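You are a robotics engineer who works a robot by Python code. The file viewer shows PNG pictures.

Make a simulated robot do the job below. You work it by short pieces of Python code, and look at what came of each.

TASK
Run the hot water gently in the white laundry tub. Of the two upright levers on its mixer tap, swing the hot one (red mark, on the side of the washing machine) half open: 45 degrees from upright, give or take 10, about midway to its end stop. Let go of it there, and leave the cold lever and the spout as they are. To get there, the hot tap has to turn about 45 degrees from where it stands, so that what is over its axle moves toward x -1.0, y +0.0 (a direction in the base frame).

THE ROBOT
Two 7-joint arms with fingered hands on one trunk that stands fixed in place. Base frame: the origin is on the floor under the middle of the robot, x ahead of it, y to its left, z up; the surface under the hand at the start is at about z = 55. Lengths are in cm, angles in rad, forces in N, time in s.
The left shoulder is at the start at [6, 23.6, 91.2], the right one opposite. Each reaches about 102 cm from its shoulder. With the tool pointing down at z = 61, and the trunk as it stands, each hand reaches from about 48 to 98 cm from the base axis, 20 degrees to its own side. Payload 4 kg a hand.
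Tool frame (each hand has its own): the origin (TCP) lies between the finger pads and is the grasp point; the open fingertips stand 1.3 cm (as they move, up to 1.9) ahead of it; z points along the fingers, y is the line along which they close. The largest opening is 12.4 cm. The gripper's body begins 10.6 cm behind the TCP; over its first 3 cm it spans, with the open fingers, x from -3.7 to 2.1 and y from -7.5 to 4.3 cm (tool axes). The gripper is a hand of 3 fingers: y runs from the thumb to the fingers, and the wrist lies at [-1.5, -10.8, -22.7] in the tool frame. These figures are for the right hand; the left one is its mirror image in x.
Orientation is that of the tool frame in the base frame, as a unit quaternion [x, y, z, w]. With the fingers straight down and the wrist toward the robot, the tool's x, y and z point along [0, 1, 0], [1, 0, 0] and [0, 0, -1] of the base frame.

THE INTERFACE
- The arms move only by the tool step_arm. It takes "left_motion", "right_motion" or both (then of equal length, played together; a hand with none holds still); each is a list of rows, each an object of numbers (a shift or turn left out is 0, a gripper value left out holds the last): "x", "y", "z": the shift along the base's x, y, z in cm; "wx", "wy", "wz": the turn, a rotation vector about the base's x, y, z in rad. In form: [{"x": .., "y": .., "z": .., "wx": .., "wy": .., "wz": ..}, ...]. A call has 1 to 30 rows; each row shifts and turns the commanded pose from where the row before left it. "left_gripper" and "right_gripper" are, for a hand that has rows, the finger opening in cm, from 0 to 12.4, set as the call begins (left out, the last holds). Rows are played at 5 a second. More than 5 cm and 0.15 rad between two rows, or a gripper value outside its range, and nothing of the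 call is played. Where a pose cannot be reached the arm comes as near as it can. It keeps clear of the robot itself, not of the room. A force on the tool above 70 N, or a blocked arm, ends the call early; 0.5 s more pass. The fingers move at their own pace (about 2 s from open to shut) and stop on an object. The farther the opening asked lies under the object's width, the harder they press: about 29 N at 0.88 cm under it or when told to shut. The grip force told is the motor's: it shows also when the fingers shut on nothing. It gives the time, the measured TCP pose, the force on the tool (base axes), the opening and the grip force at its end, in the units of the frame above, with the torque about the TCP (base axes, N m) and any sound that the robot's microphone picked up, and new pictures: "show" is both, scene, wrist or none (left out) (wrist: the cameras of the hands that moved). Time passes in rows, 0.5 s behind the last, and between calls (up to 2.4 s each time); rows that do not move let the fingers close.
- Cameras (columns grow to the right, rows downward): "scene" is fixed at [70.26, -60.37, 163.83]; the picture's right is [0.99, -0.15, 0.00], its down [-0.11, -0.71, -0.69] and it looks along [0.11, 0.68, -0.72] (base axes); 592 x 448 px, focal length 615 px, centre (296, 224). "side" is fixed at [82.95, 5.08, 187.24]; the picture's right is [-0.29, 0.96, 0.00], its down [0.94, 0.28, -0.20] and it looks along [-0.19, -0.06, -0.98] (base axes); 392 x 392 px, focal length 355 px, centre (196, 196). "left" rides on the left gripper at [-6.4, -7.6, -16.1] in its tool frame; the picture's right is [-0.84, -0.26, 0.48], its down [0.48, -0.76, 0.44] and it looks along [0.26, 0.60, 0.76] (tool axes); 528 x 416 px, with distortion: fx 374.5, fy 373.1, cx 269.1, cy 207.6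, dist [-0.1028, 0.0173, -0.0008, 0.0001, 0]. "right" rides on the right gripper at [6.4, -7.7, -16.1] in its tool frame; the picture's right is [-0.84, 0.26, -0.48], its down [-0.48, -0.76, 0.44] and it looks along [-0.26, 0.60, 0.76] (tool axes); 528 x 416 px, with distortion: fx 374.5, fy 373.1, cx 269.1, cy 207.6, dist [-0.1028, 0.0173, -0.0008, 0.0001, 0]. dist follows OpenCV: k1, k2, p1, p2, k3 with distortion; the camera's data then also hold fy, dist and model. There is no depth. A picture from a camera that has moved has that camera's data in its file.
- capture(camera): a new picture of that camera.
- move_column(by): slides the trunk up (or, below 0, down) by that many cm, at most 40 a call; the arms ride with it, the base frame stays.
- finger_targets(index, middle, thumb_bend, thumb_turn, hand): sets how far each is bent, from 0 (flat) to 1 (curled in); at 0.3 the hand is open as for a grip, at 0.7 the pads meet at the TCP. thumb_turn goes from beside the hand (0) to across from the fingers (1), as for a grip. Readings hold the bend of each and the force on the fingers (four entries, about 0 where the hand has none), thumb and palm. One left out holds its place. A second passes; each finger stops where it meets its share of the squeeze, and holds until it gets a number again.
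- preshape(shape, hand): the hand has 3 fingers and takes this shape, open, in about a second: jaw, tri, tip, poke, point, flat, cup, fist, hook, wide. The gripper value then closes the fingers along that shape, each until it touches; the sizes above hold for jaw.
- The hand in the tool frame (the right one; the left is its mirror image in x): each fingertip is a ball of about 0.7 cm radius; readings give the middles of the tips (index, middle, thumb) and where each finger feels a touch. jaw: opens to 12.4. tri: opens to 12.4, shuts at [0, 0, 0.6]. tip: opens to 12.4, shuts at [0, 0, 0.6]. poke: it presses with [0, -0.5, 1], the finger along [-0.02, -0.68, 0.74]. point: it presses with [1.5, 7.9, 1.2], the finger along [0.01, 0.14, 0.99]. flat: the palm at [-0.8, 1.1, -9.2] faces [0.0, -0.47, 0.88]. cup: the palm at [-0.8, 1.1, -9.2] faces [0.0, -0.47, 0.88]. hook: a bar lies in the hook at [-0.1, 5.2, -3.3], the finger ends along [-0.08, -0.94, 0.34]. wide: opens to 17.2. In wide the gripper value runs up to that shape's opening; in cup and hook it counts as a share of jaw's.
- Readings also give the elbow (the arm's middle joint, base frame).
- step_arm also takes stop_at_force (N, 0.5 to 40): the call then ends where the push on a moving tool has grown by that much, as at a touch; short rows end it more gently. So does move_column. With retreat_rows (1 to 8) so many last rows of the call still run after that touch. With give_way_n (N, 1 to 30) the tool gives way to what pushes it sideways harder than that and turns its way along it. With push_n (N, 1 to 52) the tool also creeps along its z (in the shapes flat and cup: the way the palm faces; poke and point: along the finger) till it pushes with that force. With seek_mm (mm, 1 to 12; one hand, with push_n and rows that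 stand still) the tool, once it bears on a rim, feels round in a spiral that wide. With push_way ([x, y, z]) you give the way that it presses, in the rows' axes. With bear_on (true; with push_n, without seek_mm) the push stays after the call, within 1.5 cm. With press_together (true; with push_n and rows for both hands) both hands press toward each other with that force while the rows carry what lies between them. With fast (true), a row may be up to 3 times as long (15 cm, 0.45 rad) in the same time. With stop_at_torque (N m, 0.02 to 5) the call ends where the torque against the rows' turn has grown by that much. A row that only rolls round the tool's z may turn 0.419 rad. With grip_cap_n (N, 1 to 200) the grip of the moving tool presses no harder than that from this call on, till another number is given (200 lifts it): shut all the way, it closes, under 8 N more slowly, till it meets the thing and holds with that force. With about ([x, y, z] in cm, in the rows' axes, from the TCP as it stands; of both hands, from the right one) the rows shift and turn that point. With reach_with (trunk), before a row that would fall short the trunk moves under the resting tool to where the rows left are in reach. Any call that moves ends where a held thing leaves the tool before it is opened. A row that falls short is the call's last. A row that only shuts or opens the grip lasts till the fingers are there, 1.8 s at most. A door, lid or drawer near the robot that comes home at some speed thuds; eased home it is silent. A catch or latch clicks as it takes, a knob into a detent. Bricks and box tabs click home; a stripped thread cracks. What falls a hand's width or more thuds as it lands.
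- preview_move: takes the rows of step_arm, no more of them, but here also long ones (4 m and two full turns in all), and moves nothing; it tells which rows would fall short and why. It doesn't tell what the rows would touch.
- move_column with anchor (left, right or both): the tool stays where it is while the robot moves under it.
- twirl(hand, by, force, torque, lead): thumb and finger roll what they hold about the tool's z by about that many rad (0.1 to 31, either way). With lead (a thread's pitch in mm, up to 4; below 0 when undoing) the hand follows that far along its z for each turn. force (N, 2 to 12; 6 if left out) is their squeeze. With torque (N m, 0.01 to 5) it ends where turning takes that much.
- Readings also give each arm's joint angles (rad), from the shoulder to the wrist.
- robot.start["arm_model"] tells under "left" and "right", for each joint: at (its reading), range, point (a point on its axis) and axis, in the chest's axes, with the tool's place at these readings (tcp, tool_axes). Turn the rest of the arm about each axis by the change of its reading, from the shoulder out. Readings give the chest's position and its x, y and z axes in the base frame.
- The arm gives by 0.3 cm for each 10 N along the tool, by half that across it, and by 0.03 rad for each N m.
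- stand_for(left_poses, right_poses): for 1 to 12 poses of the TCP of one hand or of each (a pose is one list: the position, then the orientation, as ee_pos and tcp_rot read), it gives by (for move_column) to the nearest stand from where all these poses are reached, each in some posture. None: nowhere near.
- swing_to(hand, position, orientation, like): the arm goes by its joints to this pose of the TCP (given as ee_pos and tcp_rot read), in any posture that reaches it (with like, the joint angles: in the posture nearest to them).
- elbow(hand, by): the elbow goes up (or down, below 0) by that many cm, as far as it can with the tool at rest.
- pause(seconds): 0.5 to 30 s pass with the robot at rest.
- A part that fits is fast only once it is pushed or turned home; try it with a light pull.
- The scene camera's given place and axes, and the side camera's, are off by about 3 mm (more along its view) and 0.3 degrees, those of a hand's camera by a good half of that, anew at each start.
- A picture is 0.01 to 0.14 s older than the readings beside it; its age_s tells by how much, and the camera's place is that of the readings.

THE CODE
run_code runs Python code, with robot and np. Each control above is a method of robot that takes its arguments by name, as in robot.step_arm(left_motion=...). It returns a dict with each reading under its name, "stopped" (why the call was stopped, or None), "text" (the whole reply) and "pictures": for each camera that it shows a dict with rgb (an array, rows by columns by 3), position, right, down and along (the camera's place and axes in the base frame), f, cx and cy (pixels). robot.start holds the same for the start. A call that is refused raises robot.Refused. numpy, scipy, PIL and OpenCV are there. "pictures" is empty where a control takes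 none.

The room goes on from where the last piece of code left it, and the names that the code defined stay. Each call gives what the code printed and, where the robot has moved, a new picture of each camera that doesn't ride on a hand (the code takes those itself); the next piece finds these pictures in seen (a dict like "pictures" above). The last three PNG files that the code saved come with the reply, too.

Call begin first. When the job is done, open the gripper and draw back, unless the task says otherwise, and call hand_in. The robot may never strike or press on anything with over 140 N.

Request:
begin()

```text
The code runs in /workdir/runs/start0.
clock: 0.0
left_ee_pos: [62.74, 24.31, 113.57]
left_tcp_rot: [0.707, 0.707, -0.001, -0.001]
left_contact_force: [0.5, 1.0, -0.6]
left_torque: [0.03, -0.01, 0.06]
left_gripper_width: 12.34
left_gripper_force: 0.1
left_shape: jaw
left_bend: [0.3, 0.3, 0.3, 0.98]
left_finger forces: [0.0, 0.1, 0.0, 0.0, 0.1, 0.1]
left_fingertips: [[-0.82, 6.95, 0.44], [0.94, 6.87, 0.48], [0.05, -6.85, 0.14]]
left_joint angles: [-0.216, 0.173, 0.084, 1.379, -0.538, 1.07, 0.312]
left_elbow: [15.99, 34.48, 128.38]
right_ee_pos: [60.35, -32.44, 111.86]
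right_tcp_rot: [0.707, 0.708, 0.0, -0.001]
right_contact_force: [-0.8, 0.9, -0.2]
right_torque: [0.02, -0.02, -0.01]
right_gripper_width: 12.34
right_gripper_force: 0.0
right_shape: jaw
right_bend: [0.3, 0.3, 0.3, 0.98]
right_finger forces: [0.0, 0.0, 0.1, 0.0, 0.0, 0.0]
right_fingertips: [[0.78, 6.87, 0.52], [-0.88, 6.93, 0.46], [-0.03, -6.9, 0.18]]
right_joint angles: [-0.072, 0.07, 0.051, 1.475, -0.428, 0.997, 0.126]
right_elbow: [12.72, -36.3, 128.54]
trunk travel left (down, up): [-27.5, 31.5]
chest position: [0.18, -0.08, 91.12]
chest axes: [[1.0, 0.0004, -0.0016], [-0.0004, 1.0, 0.0001], [0.0016, -0.0001, 1.0]]
at 0 s; pictures: scene, side
```

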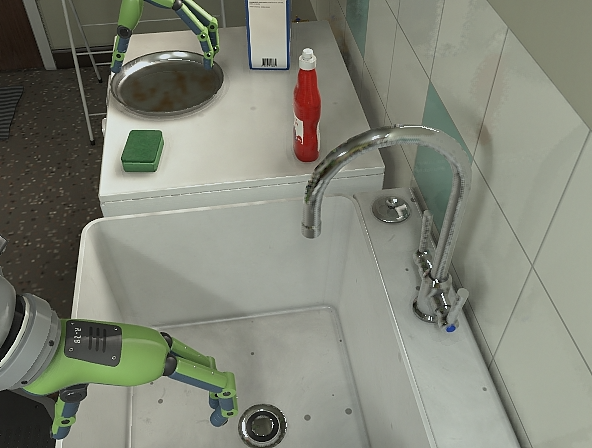

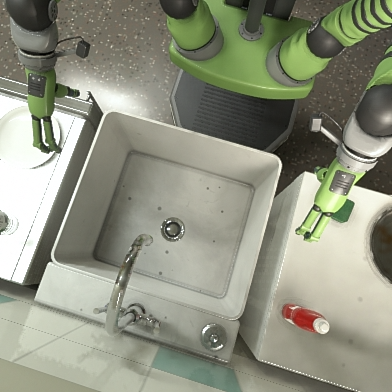

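```python
from PIL import Image
import cv2
def save(p,name,box=None,s=3):
    im=Image.fromarray(p['rgb'])
    if box: im=im.crop(box)
    im=im.resize((int(im.width*s),int(im.height*s)),Image.LANCZOS); im.save(name)
print(robot.start.keys())
P=robot.start['pictures']
save(P['scene'],'a.png',(380,180,500,350),6)
save(P['side'],'b.png',(80,260,200,360),8)
r=robot.capture(camera='left')
print(r.keys()); print({k:v for k,v in r['pictures']['left'].items() if k!='rgb'})
save(r['pictures']['left'],'c.png',None,1.5)
print(robot.start['arm_model'])
```

```text
dict_keys(['stopped', 'text', 'clock', 'left_ee_pos', 'left_tcp_rot', 'left_contact_force', 'left_torque', 'left_gripper_width', 'left_gripper_force', 'left_shape', 'left_bend', 'left_finger forces', 'left_fingertips', 'left_joint angles', 'left_elbow', 'right_ee_pos', 'right_tcp_rot', 'right_contact_force', 'right_torque', 'right_gripper_width', 'right_gripper_force', 'right_shape', 'right_bend', 'right_finger forces', 'right_fingertips', 'right_joint angles', 'right_elbow', 'trunk travel left (down, up)', 'chest position', 'chest axes', 'pictures', 'arm_model'])
dict_keys(['stopped', 'text', 'taken', 'pictures'])
{'position': array([ 54.98,  17.86, 129.7 ]), 'right': array([-0.2557, -0.838 , -0.482 ]), 'down': array([-0.7614,  0.4818, -0.4336]), 'along': array([ 0.5957,  0.2562, -0.7613]), 'f': 374.5, 'cx': 269.1, 'cy': 207.6, 'fy': 373.1, 'dist': array([-1.028e-01,  1.730e-02, -8.000e-04,  1.000e-04,  0.000e+00]), 'model': 'radial', 'age_s': 0.048}
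{'left': {'at': [-0.21625, 0.17209, 0.08325, 1.37846, -0.53774, 1.07041, 0.31172], 'range': [[-2.25147, 2.25147], [-1.46608, 2.05949], [-2.56563, 2.56563], [0.03491, 2.56563], [-2.86234, 2.86234], [-2.00713, 2.00713], [-3.00197, 3.00197]], 'point': [[5.88, 17.67, -16.13], [5.86, 23.57, 0.04], [7.83, 27.19, 11.23], [16.15, 34.33, 37.11], [27.44, 32.55, 42.22], [51.57, 25.77, 45.29], [55.8, 25.77, 39.71]], 'axis': [[-0.0015, 0.343, 0.9393], [0.2152, 0.9174, -0.3347], [-0.1658, -0.3034, -0.9383], [0.2945, 0.8928, -0.3408], [-0.9555, 0.2687, -0.1216], [0.2442, 0.952, 0.1849], [-0.6036, 0.0, 0.7973]], 'slides': [False, False, False, False, False, False, False], 'tcp': [62.38, 24.26, 22.64], 'tool_axes': [[-0.0004, 1.0, -0.0002], [1.0, 0.0004, 0.0022], [0.0022, -0.0002, -1.0]]}, 'right': {'at': [-0.07121, 0.06894, 0.05131, 1.47428, -0.42673, 0.99623, 0.12479], 'range': [[-2.25147, 2.25147], [-1.46608, 2.05949], [-2.56563, 2.56563], [0.03491, 2.56563], [-2.86234, 2.86234], [-2.00713, 2.00713], [-3.00197, 3.00197]], 'point': [[5.88, -17.65, -16.12], [5.86, -23.55, 0.04], [6.66, -27.57, 11.24], [12.42, -36.41, 37.29], [24.1, -36.54, 41.79], [49.16, -33.88, 43.54], [53.38, -33.88, 37.96]], 'axis': [[0.0015, 0.3428, -0.9394], [-0.0717, 0.937, 0.3418], [0.0673, -0.3373, 0.939], [-0.1226, 0.9312, 0.3433], [0.9921, 0.105, 0.0693], [-0.0998, 0.9922, -0.0752], [0.6036, 0.0003, -0.7973]], 'slides': [False, False, False, False, False, False, False], 'tcp': [59.96, -32.37, 20.89], 'tool_axes': [[-0.0005, 1.0, -0.0001], [1.0, 0.0005, 0.0022], [0.0022, -0.0001, -1.0]]}}
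at 0 s; pictures: a.png, b.png, c.png
```

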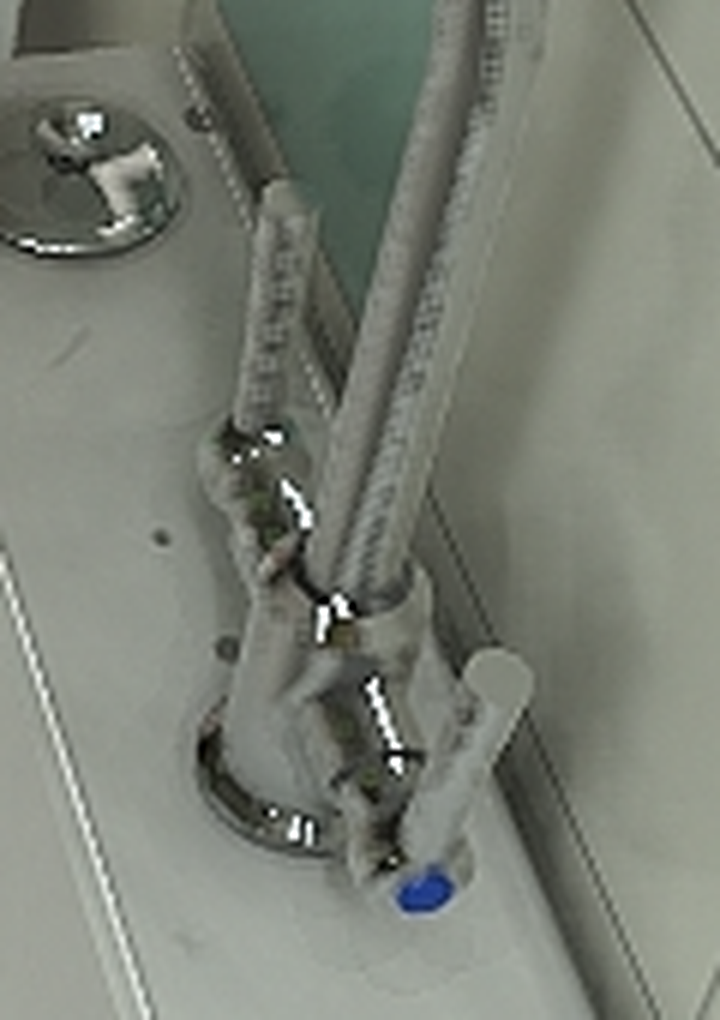

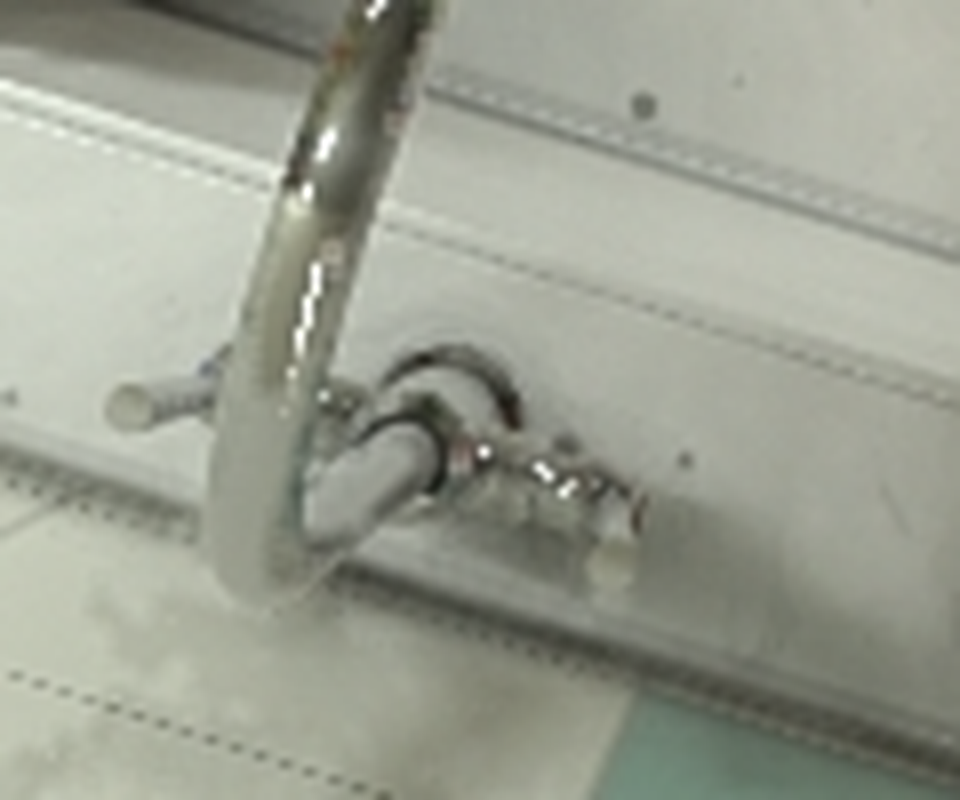

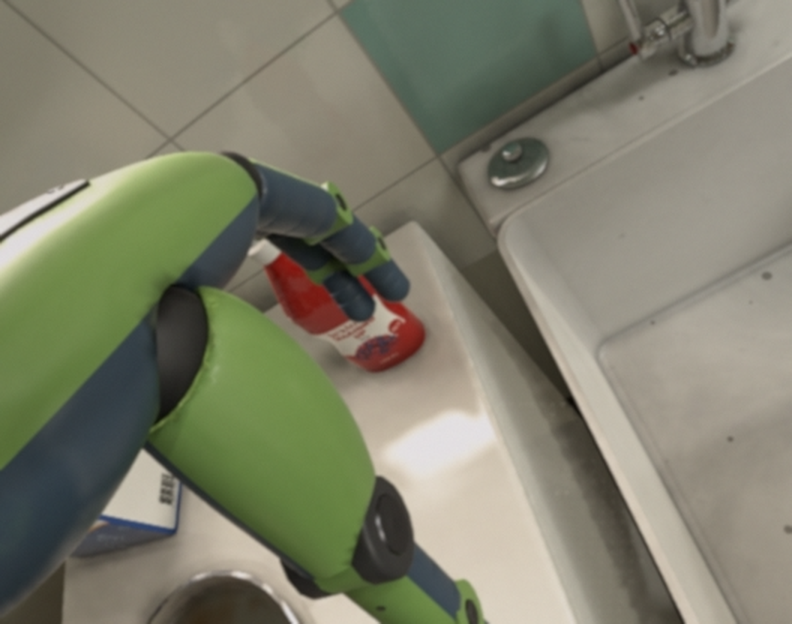

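```python
L0=r['pictures']['left']
def ray(p,u,v):
    if 'dist' in p and p.get('dist') is not None:
        K=np.array([[p['f'],0,p['cx']],[0,p['fy'],p['cy']],[0,0,1]])
        x,y=cv2.undistortPoints(np.array([[[u,v]]],float),K,np.array(p['dist']))[0,0]
    else: x=(u-p['cx'])/p['f'];y=(v-p['cy'])/p['f']
    d=np.array(p['along'])+x*np.array(p['right'])+y*np.array(p['down'])
    return np.array(p['position']),d/np.linalg.norm(d)
def tri(*obs):
    A=np.zeros((3,3));b=np.zeros(3);rs=[ray(*o) for o in obs]
    for o,d in rs:
        M=np.eye(3)-np.outer(d,d);A+=M;b+=M@o
    X=np.linalg.solve(A,b)
    return X.round(2),[round(float(np.linalg.norm(np.cross(X-o,d))),2) for o,d in rs]
def proj(p,X):
    X=np.array(X,float)-np.array(p['position'])
    x=X@p['right']/(X@p['along']);y=X@p['down']/(X@p['along'])
    if p.get('dist') is not None:
        k1,k2,p1,p2,k3=p['dist'];r2=x*x+y*y;c=1+k1*r2+k2*r2*r2
        x,y=x*c+2*p1*x*y+p2*(r2+2*x*x),y*c+p1*(r2+2*y*y)+2*p2*x*y
        return np.array([p['cx']+p['f']*x,p['cy']+p['fy']*y])
    return np.array([p['cx']+p['f']*x,p['cy']+p['f']*y])
def onz(p,u,v,z):
    o,d=ray(p,u,v);return (o+d*(z-o[2])/d[2]).round(2)
S,D=P['scene'],P['side']
print({k:v for k,v in S.items() if k!='rgb'})
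print('hot top',tri((S,427.5,212),(D,156.25,330.6)))
print('cold top',tri((S,462.8,292),(D,96.25,310.6)))
print('red',tri((L0,422,32),(D,160,324.6)))
print('hot base',tri((S,423,252),(D,156.5,324.5)))
print('plug',tri((S,391,205),(D,213,337),(L0,342,101)))
print('spout tip',tri((S,311,232),(D,146,241)))
print('drain',tri((S,262,425),(D,172.5,229.5)))
print('bottle top',tri((S,308,52),(D,323,326)))
save(P['scene'],'a.png',None,2)
save(P['side'],'b.png',None,3)
save(L0,'c.png',(380,0,528,100),6)
```

```text
{'position': array([ 70.26, -60.37, 163.83]), 'right': array([ 0.9882, -0.1532,  0.    ]), 'down': array([-0.1104, -0.7124, -0.693 ]), 'along': array([ 0.1061,  0.6848, -0.7209]), 'f': 615.4, 'cx': 296.0, 'cy': 224.0, 'age_s': 0.048}
hot top (array([99.53,  0.41, 99.26]), [0.11, 0.11])
cold top (array([ 99.52, -14.65,  99.26]), [0.03, 0.03])
red (array([99.62,  0.4 , 90.55]), [0.02, 0.02])
hot base (array([99.72, -0.45, 91.2 ]), [0.02, 0.02])
plug (array([99.18, 14.82, 87.12]), [0.24, 0.15, 0.36])
spout tip (array([ 80.55,  -7.42, 106.27]), [0.14, 0.14])
drain (array([72.17, -7.29, 54.61]), [0.14, 0.14])
bottle top (array([ 87.03,  34.77, 106.9 ]), [0.1, 0.1])
at 0 s; pictures: a.png, b.png, c.png
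```

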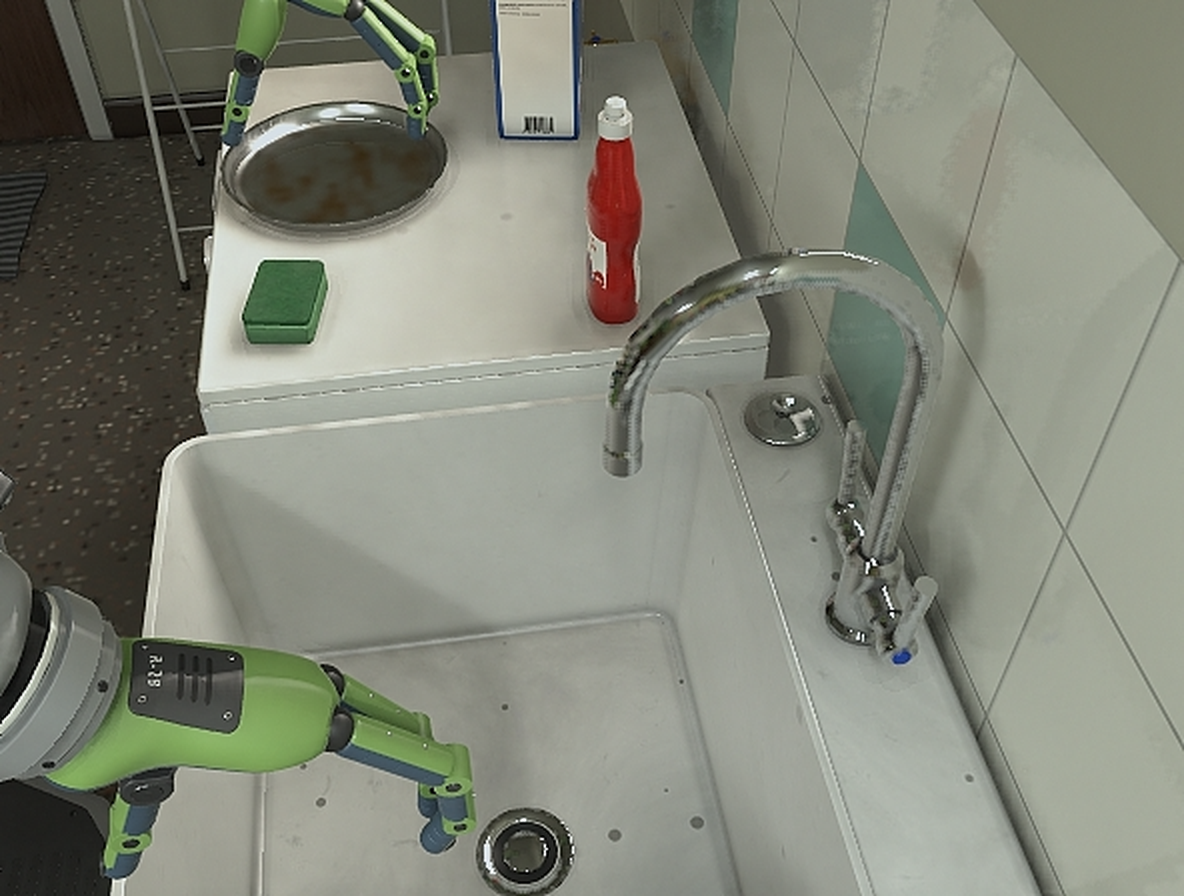

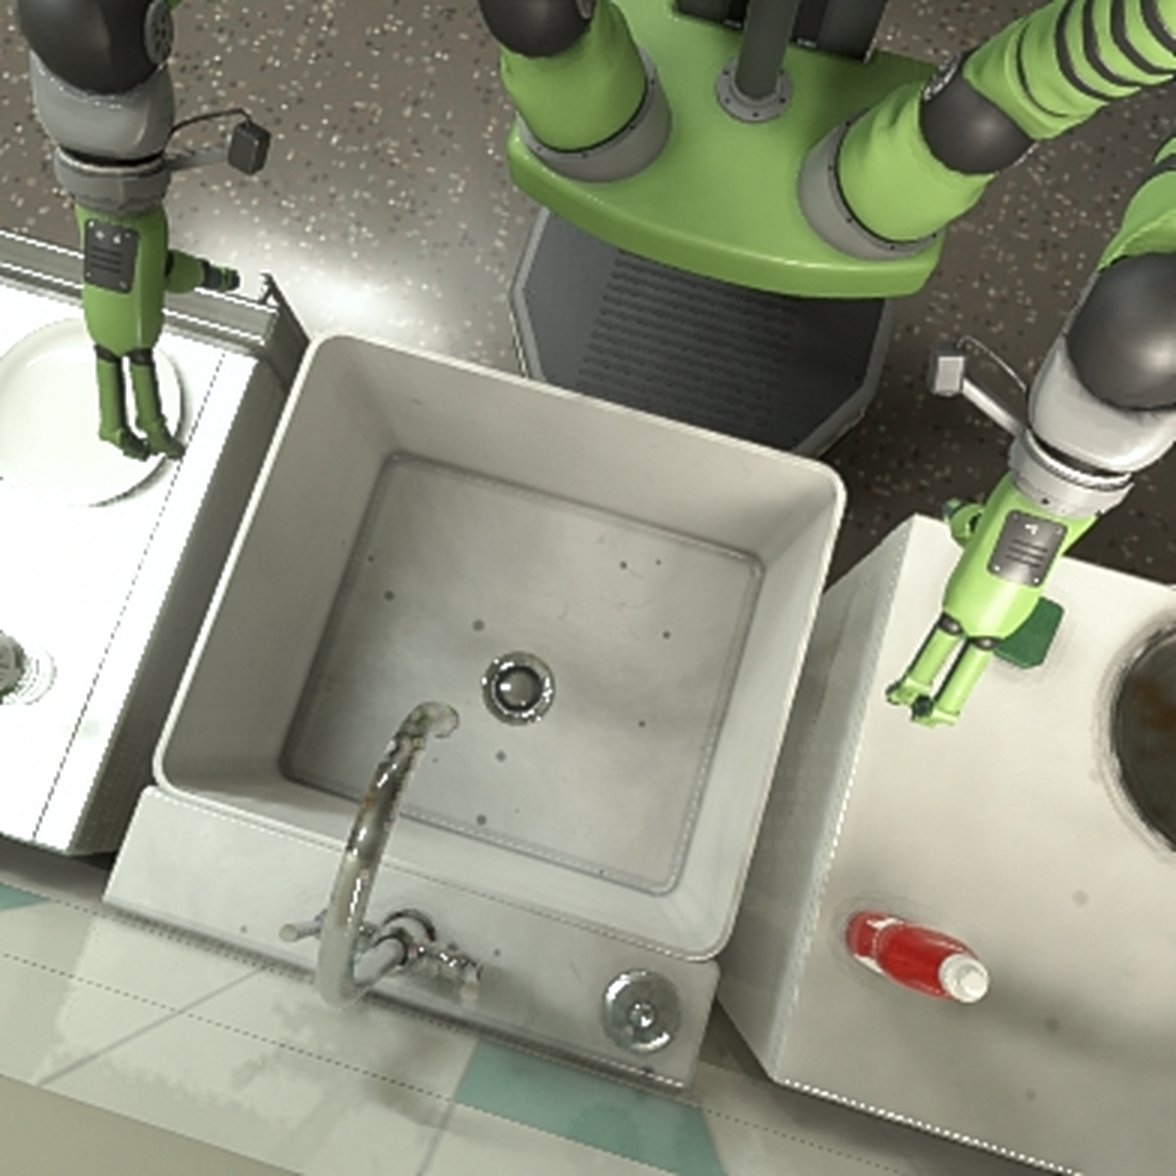

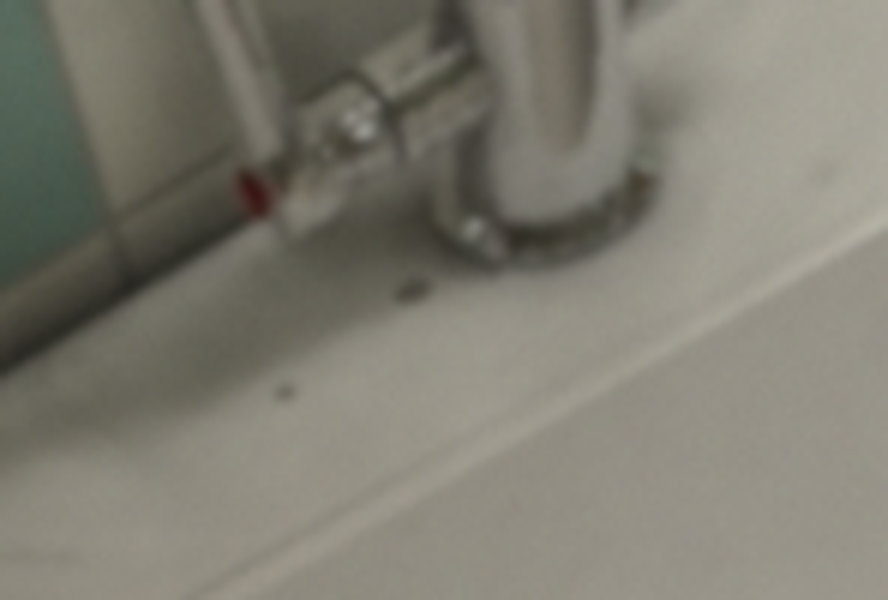

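```python
from scipy.spatial.transform import Rotation as Rot
print('tile top',tri((S,431,81.5),(L0,228,8)))
print('tile bot',tri((S,414,192.5),(L0,293.3,103.3)))
print('spot',tri((S,407,269.6),(L0,380+285/6,392/6),(D,80+686/8,260+459/8)))
print('blue',[ (y,(lambda o,d:(o+d*(y-o[1])/d[1]).round(2))(*ray(S,450.9,328.3))) for y in (-14.5,-14.8,-15.1)])
R0=np.array([[0,0,-1],[0,1,0],[1,0,0]],float).T
def ori(yaw,pitch):
    return Rot.from_euler('y',pitch,degrees=True)*Rot.from_euler('z',yaw,degrees=True)*Rot.from_matrix(R0)
st=robot.start
def rows_to(p0,R_0,p1,R_1,dl=4.0,da=0.12,n=None):
    dp=np.array(p1,float)-np.array(p0,float);dw=(R_1*R_0.inv()).as_rotvec()
    if n is None: n=max(1,int(np.ceil(max(np.linalg.norm(dp)/dl,np.linalg.norm(dw)/da))))
    return [dict(x=dp[0]/n,y=dp[1]/n,z=dp[2]/n,wx=dw[0]/n,wy=dw[1]/n,wz=dw[2]/n) for _ in range(n)]
Rg=ori(-40,15)
print(Rg.as_matrix().round(2))
for pit in (10,15,20,25):
    q=list(ori(-40,pit).as_quat())
    print(pit,robot.stand_for(left_poses=[[101.5,-1,97]+q,[95,-1,96]+q,[88,8,104]+q])['text'])
Rs=Rot.from_quat(st['left_tcp_rot'])
rows=rows_to(st['left_ee_pos'],Rs,[82,10,106],Rg)
print(len(rows));print(robot.preview_move(left_motion=rows)['text'])
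```

```text
tile top (array([105.42,  22.02, 107.18]), [0.07, 0.07])
tile bot (array([106.45,  21.52,  84.44]), [1.51, 1.51])
spot (array([98.35,  1.13, 85.29]), [0.03, 0.12, 0.11])
blue [(-14.5, array([ 99.6 , -14.5 ,  90.65])), (-14.8, array([ 99.41, -14.8 ,  91.13])), (-15.1, array([ 99.22, -15.1 ,  91.61]))]
[[-0.26  0.62  0.74]
 [ 0.    0.77 -0.64]
 [-0.97 -0.17 -0.2 ]]
10 by: None
15 by: None
20 by: None
25 by: None
14
every row is in reach
left fingertips at the last pose, as now bent (base frame): [[86.8, 14.9, 105.6], [86.3, 14.9, 104.0], [77.8, 4.5, 107.2]]
at 0 s; pictures: scene, side
```

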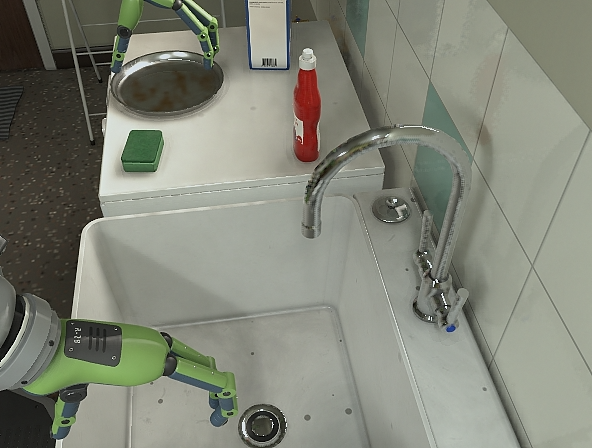

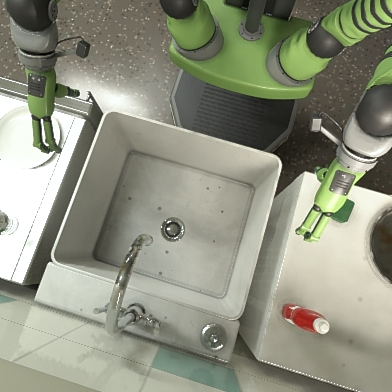

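```python
am=st['arm_model']['left']
def fk(q,chest=(0.18,-0.08,91.12),CA=np.array(st['chest axes'])):
    T=np.eye(4);pts=[]
    for i in range(7):
        p=np.array(am['point'][i]);a=np.array(am['axis'][i]);a=a/np.linalg.norm(a)
        pts.append((T@np.r_[p,1])[:3])
        Rm=Rot.from_rotvec(a*(q[i]-am['at'][i])).as_matrix()
        Ti=np.eye(4);Ti[:3,:3]=Rm;Ti[:3,3]=p-Rm@p
        T=T@Ti
    tcp=(T@np.r_[am['tcp'],1])[:3];Rt=T[:3,:3]@np.array(am['tool_axes']).T
    return np.array(chest)+CA.T@tcp,CA.T@Rt,np.array(chest)+np.array(pts)@CA
for q4 in (0.035,0.1,0.2,0.3,0.4,0.6):
    q=list(am['at']);q[3]=q4
    t,Rt,pts=fk(q);print(q4,np.linalg.norm(pts[5]-pts[1]))
for yaw,pit in ((-40,0),(-40,15),(-30,15),(-45,15)):
  q=list(ori(yaw,pit).as_quat())
  for x in (101.5,100.5,99.5,98.5,97):
    print(yaw,pit,x,robot.stand_for(left_poses=[[x,0,97]+q])['text'])
print(robot.preview_move(left_motion=rows+rows_to([82,10,106],Rg,[101.5,-1,97],Rg,dl=2))['text'])
```

```text
0.035 77.01998246480763
0.1 77.19078460063636
0.2 77.29450988213411
0.3 77.20525820859484
0.4 76.92325339930802
0.6 75.78429519967918
-40 0 101.5 by: 0.0
-40 0 100.5 by: 0.0
-40 0 99.5 by: 0.0
-40 0 98.5 by: 0.0
-40 0 97 by: 0.0
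-40 15 101.5 by: None
-40 15 100.5 by: 10.0
-40 15 99.5 by: 10.0
-40 15 98.5 by: 10.0
-40 15 97 by: 10.0
-30 15 101.5 by: None
-30 15 100.5 by: 10.0
-30 15 99.5 by: 10.0
-30 15 98.5 by: 10.0
-30 15 97 by: 10.0
-45 15 101.5 by: None
-45 15 100.5 by: 10.0
-45 15 99.5 by: 10.0
-45 15 98.5 by: 10.0
-45 15 97 by: 10.0
every row is in reach
left fingertips at the last pose, as now bent (base frame): [[106.3, 3.9, 96.7], [105.8, 3.9, 95.0], [97.3, -6.5, 98.3]]
at 0 s; pictures: scene, side
```

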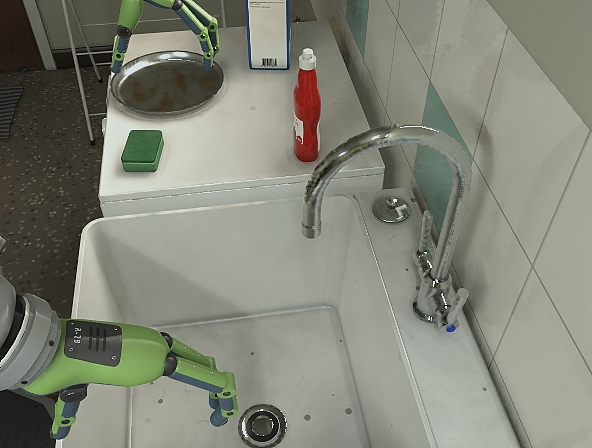

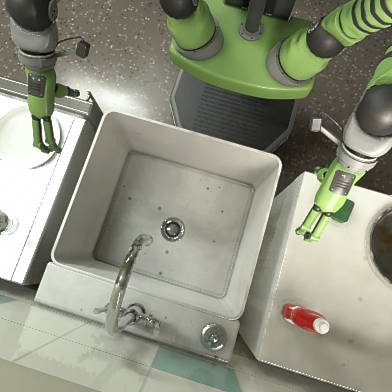

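```python
def brief(r):
    for k in ('stopped','clock','left_ee_pos','left_tcp_rot','left_contact_force','left_torque','left_gripper_width','left_gripper_force','left_finger forces','left_fingertips','left_joint angles','left_elbow','chest position'):
        print(k,r.get(k))
r=robot.move_column(by=10);brief(r)
Rg=ori(-40,10)
rows=rows_to(r['left_ee_pos'],Rot.from_quat(r['left_tcp_rot']),[78,10,108],Rg,dl=2,da=0.08)
print(len(rows),robot.preview_move(left_motion=rows)['text'])
r=robot.step_arm(left_motion=rows,show='wrist');print(r['text'])
L1=r['pictures']['left'];save(L1,'c.png',None,2)
```

```text
stopped None
clock 1.9
left_ee_pos [62.73, 24.27, 123.56]
left_tcp_rot [0.707, 0.707, -0.001, -0.001]
left_contact_force [0.4, 1.0, 0.0]
left_torque [0.01, -0.01, -0.01]
left_gripper_width 12.34
left_gripper_force 0.1
left_finger forces [0.1, 0.0, 0.0, 0.1, 0.1, 0.0]
left_fingertips [[-0.82, 6.95, 0.44], [0.94, 6.87, 0.48], [0.05, -6.85, 0.14]]
left_joint angles [-0.215, 0.173, 0.086, 1.377, -0.538, 1.072, 0.312]
left_elbow [16.46, 34.36, 138.13]
chest position [0.11, -0.04, 101.12]
22 every row is in reach
left fingertips at the last pose, as now bent (base frame): [[82.7, 14.9, 108.0], [82.4, 14.9, 106.3], [73.6, 4.5, 108.8]]
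clock: 7.7
left_ee_pos: [77.93, 9.96, 108.02]
left_tcp_rot: [0.218, 0.721, -0.259, 0.604]
left_contact_force: [-0.6, -0.1, 1.0]
left_torque: [0.01, -0.01, 0.01]
left_gripper_width: 12.38
left_gripper_force: 0.1
left_shape: jaw
left_bend: [0.3, 0.3, 0.3, 0.98]
left_finger forces: [0.0, 0.0, 0.0, 0.0, 0.0, 0.0]
left_fingertips: [[-0.82, 6.95, 0.44], [0.94, 6.87, 0.48], [0.05, -6.85, 0.14]]
left_joint angles: [-0.949, 0.73, -0.967, 1.97, 0.031, -0.644, 1.794]
left_elbow: [24.93, 13.51, 134.65]
right_ee_pos: [60.38, -32.28, 121.9]
right_tcp_rot: [0.707, 0.708, 0.0, -0.001]
right_contact_force: [-0.4, -0.9, -0.4]
right_torque: [0.01, -0.01, 0.04]
right_gripper_width: 12.34
right_gripper_force: 0.1
right_shape: jaw
right_bend: [0.3, 0.3, 0.3, 0.98]
right_finger forces: [0.0, 0.1, 0.0, 0.0, 0.0, 0.0]
right_fingertips: [[0.78, 6.87, 0.52], [-0.88, 6.93, 0.46], [-0.03, -6.9, 0.18]]
right_joint angles: [-0.093, 0.068, 0.03, 1.475, -0.424, 0.997, 0.122]
right_elbow: [12.76, -36.31, 138.75]
left joints allow a turn about the tool's z of: [2.967, -3.84]
trunk travel left (down, up): [-37.5, 21.5]
chest position: [0.13, -0.09, 101.17]
chest axes: [[1.0, 0.0, -0.0018], [0.0, 1.0, 0.0007], [0.0018, -0.0007, 1.0]]
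at 8 s; pictures: scene, side, c.png
```

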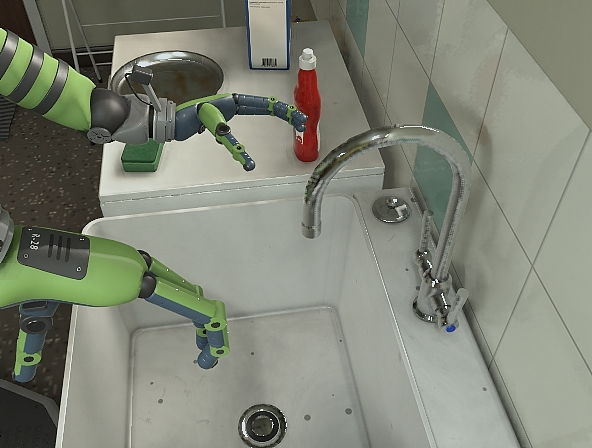

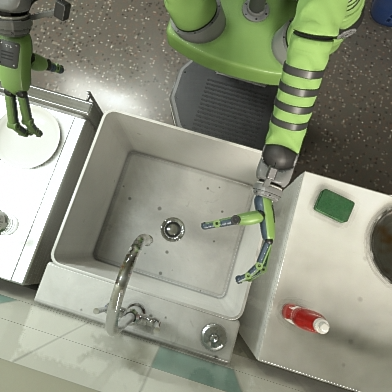

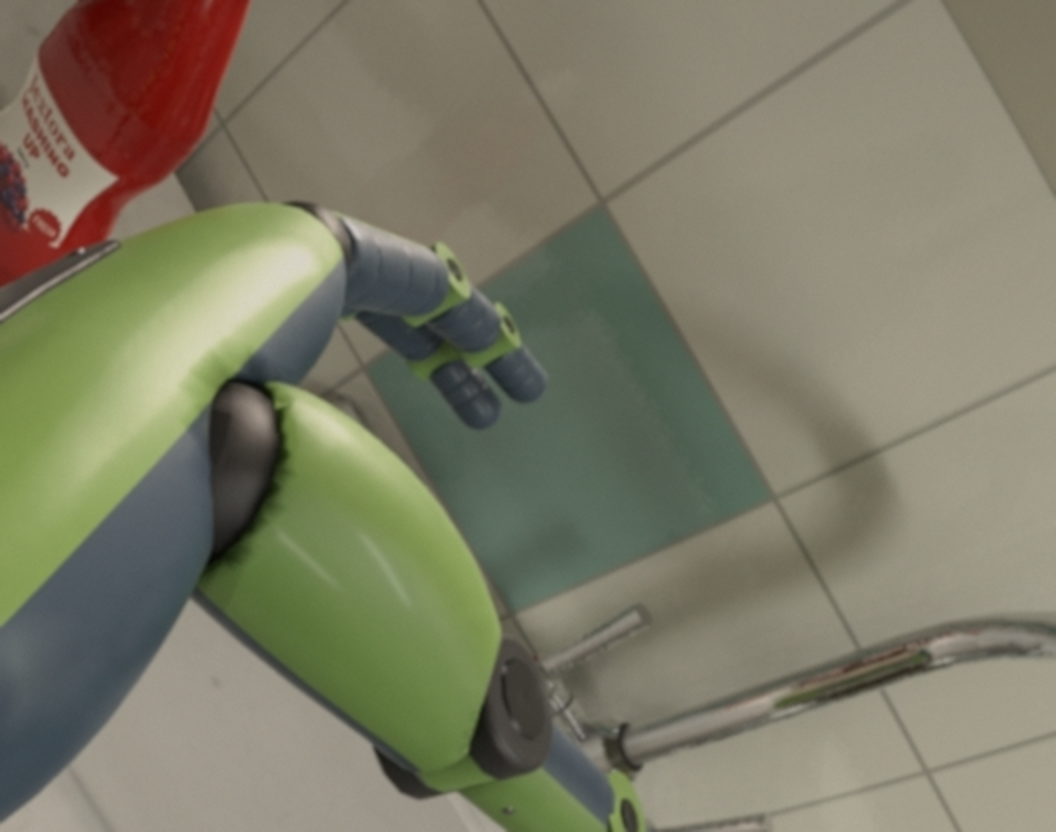

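```python
print('hot top',tri((S,427.5,212),(D,156.25,330.6),(L1,643/2,615/2)))
r=robot.step_arm(left_motion=[{}]*6,left_gripper=1.2,show='both');brief(r)
A=r['pictures']
r=robot.preshape(shape='poke',hand='left');brief(r)
B={c:robot.capture(camera=c)['pictures'][c] for c in ('scene','side','left')}
def crop(p,box,s): 
    im=Image.fromarray(p['rgb']).crop(box);return im.resize((int(im.width*s),int(im.height*s)),Image.LANCZOS)
def side_by(ims,name):
    W=sum(i.width for i in ims);H=max(i.height for i in ims);o=Image.new('RGB',(W,H));x=0
    for i in ims:o.paste(i,(x,0));x+=i.width
    o.save(name)
side_by([crop(p['side'],(190,170,300,300),6) for p in (A,B)],'a.png')
side_by([crop(p['scene'],(160,70,320,190),4) for p in (A,B)],'b.png')
side_by([crop(p['left'],(0,0,528,416),1.3) for p in (A,B)],'c.png')
```

```text
hot top (array([99.53,  0.41, 99.31]), [0.13, 0.1, 0.05])
stopped None
clock 11.0
left_ee_pos [77.93, 9.97, 108.03]
left_tcp_rot [0.218, 0.721, -0.259, 0.604]
left_contact_force [0.1, 0.0, 0.4]
left_torque [0.02, 0.0, 0.0]
left_gripper_width 1.23
left_gripper_force 0.1
left_finger forces [0.0, 0.1, 0.1, 0.1, 0.0, 0.1]
left_fingertips [[-0.77, 1.29, 0.46], [0.96, 1.26, 0.48], [0.03, -1.28, 0.74]]
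left_joint angles [-0.949, 0.73, -0.967, 1.97, 0.031, -0.644, 1.794]
left_elbow [25.06, 13.44, 134.74]
chest position [0.13, -0.09, 101.17]
stopped None
clock 12.6
left_ee_pos [77.92, 9.96, 108.03]
left_tcp_rot [0.218, 0.72, -0.26, 0.605]
left_contact_force [-0.4, 0.1, -0.3]
left_torque [0.0, -0.03, -0.01]
left_gripper_width 0.0
left_gripper_force 0.1
left_finger forces [0.0, 0.0, 0.0, 0.0, 0.0, 0.0]
left_fingertips [[0.07, 0.45, 0.72], [0.88, -0.61, -5.55], [-1.13, 1.19, -4.47]]
left_joint angles [-0.949, 0.73, -0.967, 1.97, 0.031, -0.644, 1.794]
left_elbow [25.03, 13.39, 134.92]
chest position [0.13, -0.09, 101.17]
Traceback (most recent call last):
  File "code6", line 13, in <module>
    side_by([crop(p['side'],(190,170,300,300),6) for p in (A,B)],'a.png')
                  ~^^^^^^^^
KeyError: 'side'
at 13 s; pictures: scene, side
```

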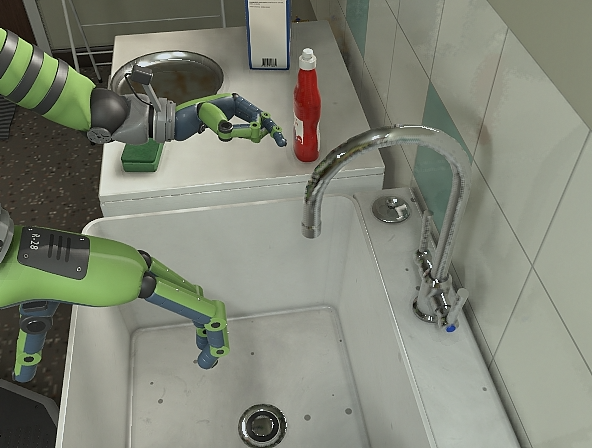

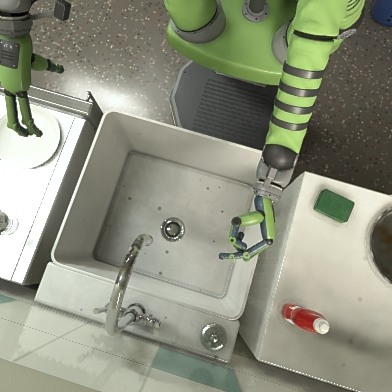

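```python
print(A.keys(), r['left_bend'])
side_by([crop(B['side'],(200,190,290,280),10)],'a.png')
side_by([crop(p['scene'],(160,70,320,190),4) for p in (A,B)],'b.png')
side_by([crop(p['left'],(0,0,528,416),1.3) for p in (A,B)],'c.png')
def tips(r):
    Rm=Rot.from_quat(r['left_tcp_rot']);return (np.array(r['left_ee_pos'])+Rm.apply(r['left_fingertips'])).round(2)
print(tips(r))
for t in tips(r): print(proj(B['side'],t),proj(B['scene'],t),proj(B['left'],t))
```

```text
dict_keys(['scene', 'left']) [0.69, 0.91, 0.37, 0.96]
[[ 78.74   9.85 107.82]
 [ 73.18  13.03 107.97]
 [ 75.47  13.73 109.6 ]]
[222.21377647 254.84473723] [279.62563737 140.35733817] [279.59634595 289.06253582]
[242.87240371 234.79633242] [239.37151946 129.82702497] [192.81580398 278.67166504]
[244.16434111 245.19093477] [253.76460284 116.54851537] [241.03673215 227.90083625]
at 13 s; pictures: a.png, b.png, c.png
```

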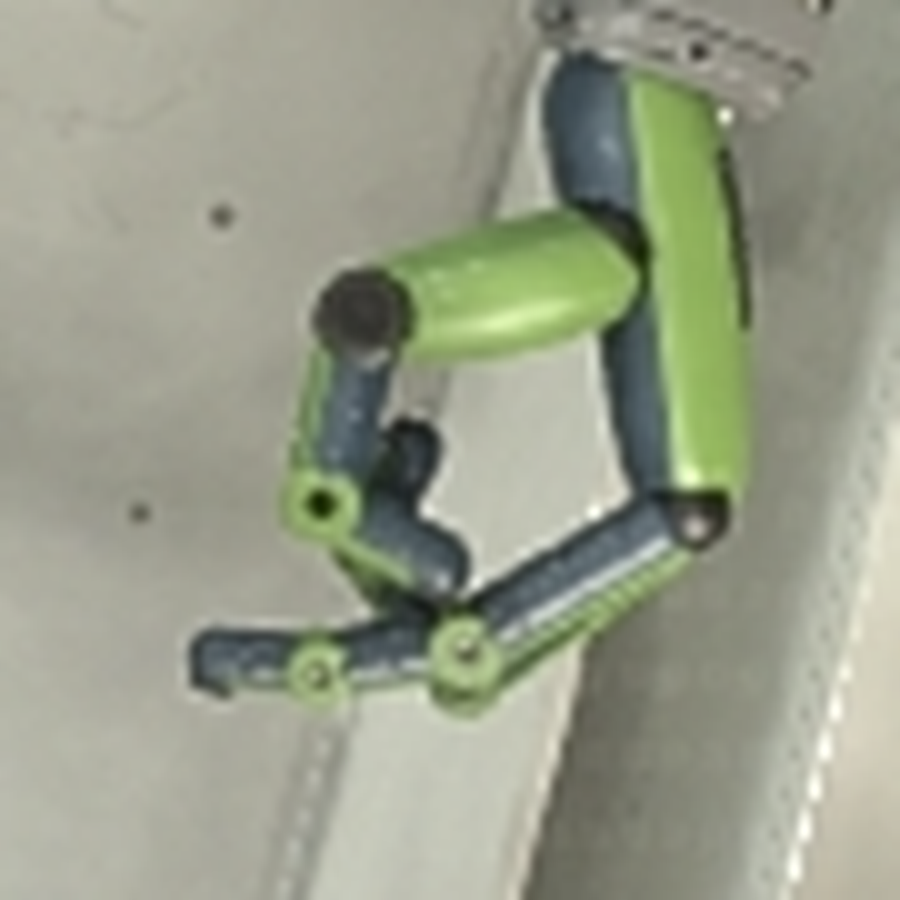

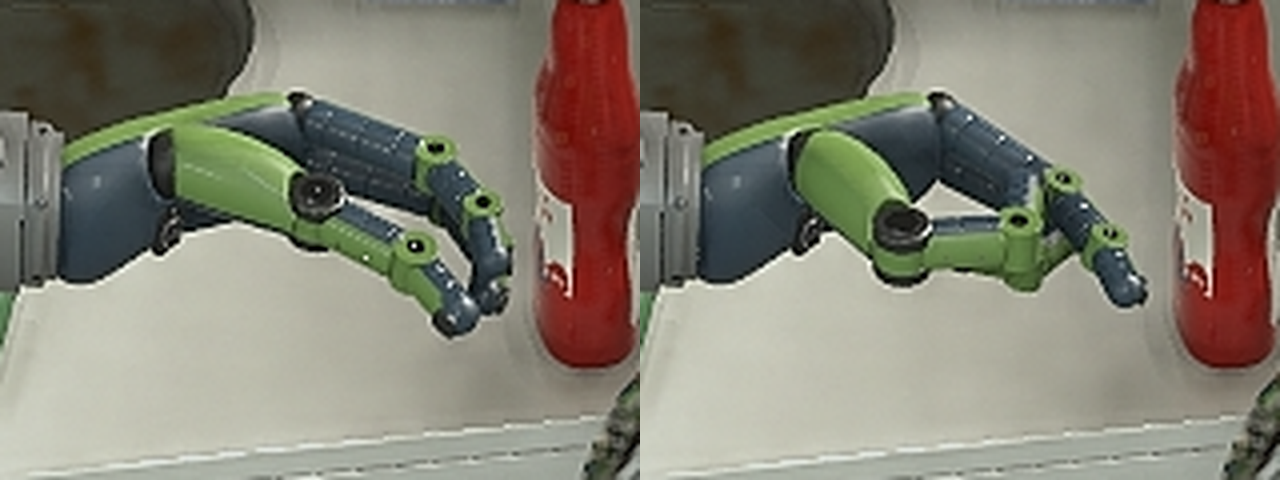

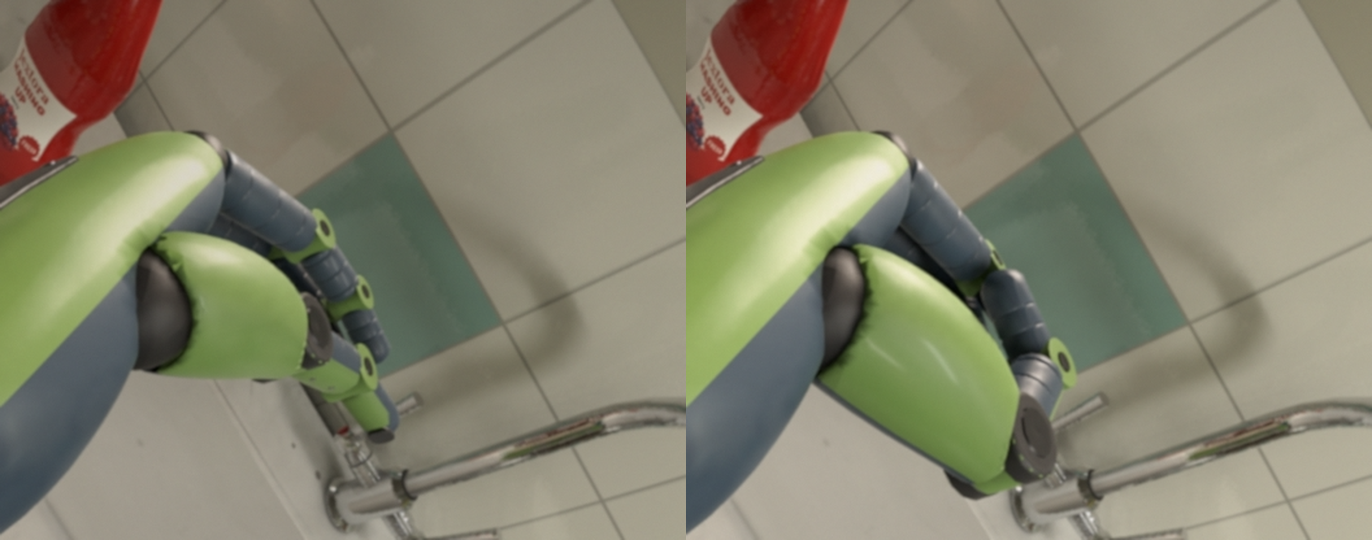

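```python
r=robot.finger_targets(thumb_bend=0.2,thumb_turn=0.15,hand='left');brief(r);print(r['left_bend'],tips(r))
def caps(): return {c:robot.capture(camera=c)['pictures'][c] for c in ('scene','side','left')}
B=caps()
side_by([crop(B['side'],(190,180,290,280),6),crop(B['scene'],(160,50,320,190),4)],'a.png')
save(B['left'],'c.png',None,1.5)
```

```text
stopped None
clock 14.1
left_ee_pos [77.93, 9.96, 108.03]
left_tcp_rot [0.218, 0.721, -0.259, 0.604]
left_contact_force [0.3, 0.3, 0.6]
left_torque [0.01, -0.04, 0.01]
left_gripper_width 5.3
left_gripper_force 0.1
left_finger forces [0.0, 0.1, 0.1, 0.1, 0.0, 0.0]
left_fingertips [[0.05, 0.03, 0.39], [0.83, -0.82, -5.87], [-5.83, -2.97, -1.29]]
left_joint angles [-0.949, 0.73, -0.967, 1.97, 0.031, -0.644, 1.794]
left_elbow [25.03, 13.39, 134.92]
chest position [0.13, -0.09, 101.17]
[0.71, 0.93, 0.37, 0.63] [[ 78.24   9.73 107.92]
 [ 72.82  13.07 108.1 ]
 [ 76.11   8.48 114.27]]
at 14 s; pictures: scene, side, a.png, c.png
```

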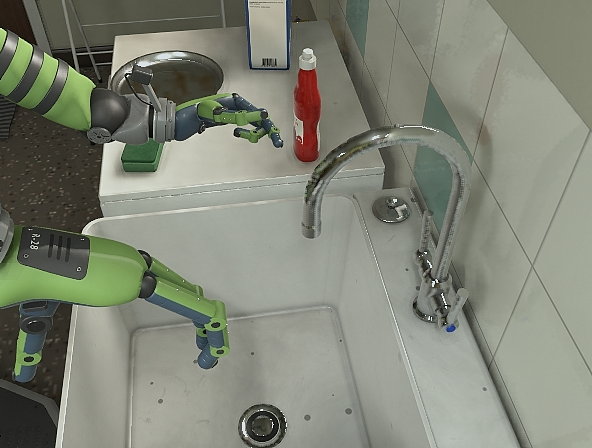

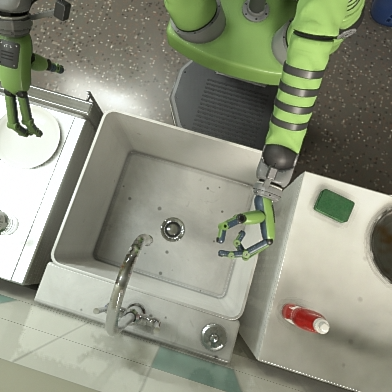

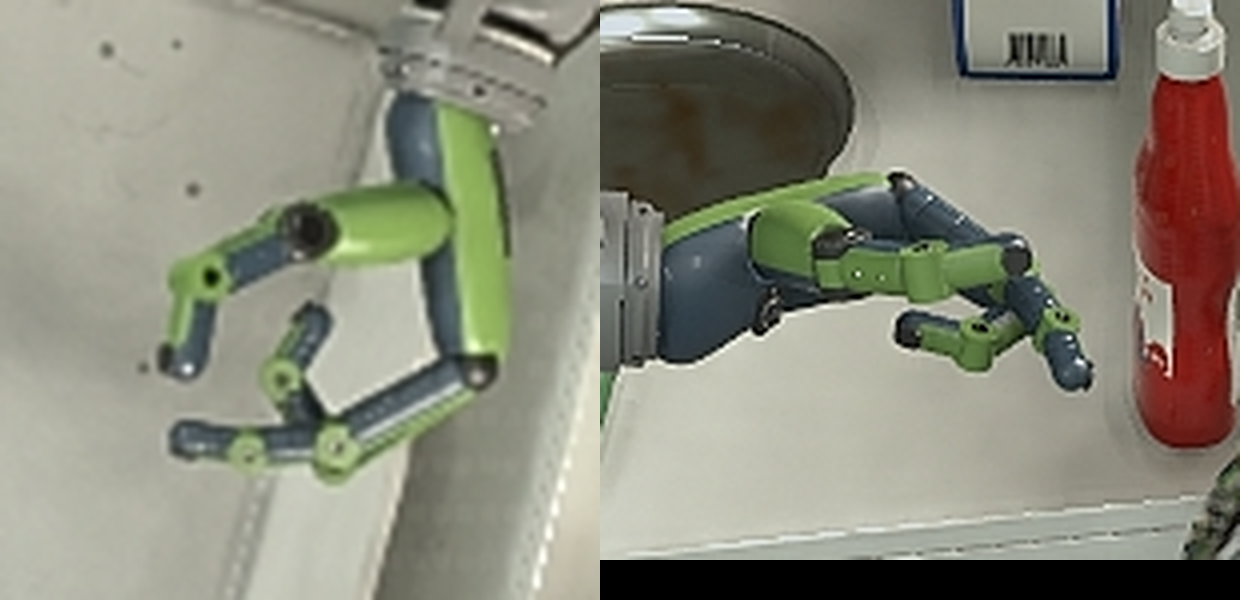

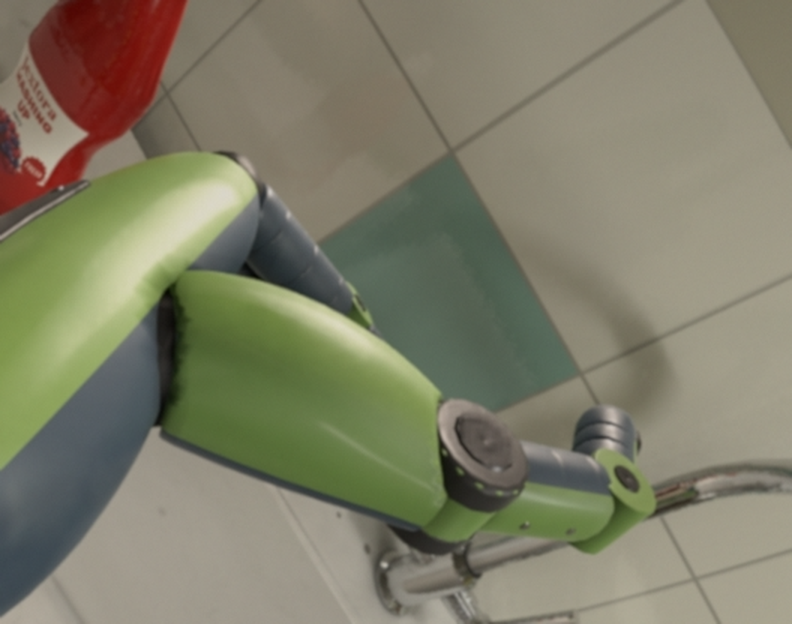

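```python
r=robot.finger_targets(thumb_bend=0.15,thumb_turn=0.1,hand='left');print(r['left_bend'],tips(r))
r=robot.pause(seconds=1.5);brief(r);print(r['left_bend'],tips(r))
B=caps()
side_by([crop(B['side'],(190,180,290,280),6),crop(B['scene'],(160,50,320,190),4)],'a.png')
save(B['left'],'c.png',None,1.5)
```

```text
[0.71, 0.93, 0.34, 0.24] [[ 78.24   9.74 107.93]
 [ 72.82  13.09 108.08]
 [ 72.63  10.18 120.71]]
stopped None
clock 17.0
left_ee_pos [77.93, 9.96, 108.02]
left_tcp_rot [0.218, 0.721, -0.259, 0.604]
left_contact_force [0.0, -0.3, 0.0]
left_torque [0.05, -0.01, 0.01]
left_gripper_width 14.09
left_gripper_force 0.0
left_finger forces [0.0, 0.0, 0.0, 0.0, 0.0, 0.0]
left_fingertips [[0.05, 0.03, 0.39], [0.83, -0.82, -5.87], [-12.61, -3.56, -8.01]]
left_joint angles [-0.949, 0.73, -0.967, 1.97, 0.031, -0.644, 1.794]
left_elbow [25.32, 13.58, 134.9]
chest position [0.13, -0.09, 101.17]
[0.71, 0.93, 0.33, 0.1] [[ 78.24   9.73 107.91]
 [ 72.82  13.07 108.09]
 [ 71.82  12.3  121.91]]
at 17 s; pictures: scene, side, a.png, c.png
```

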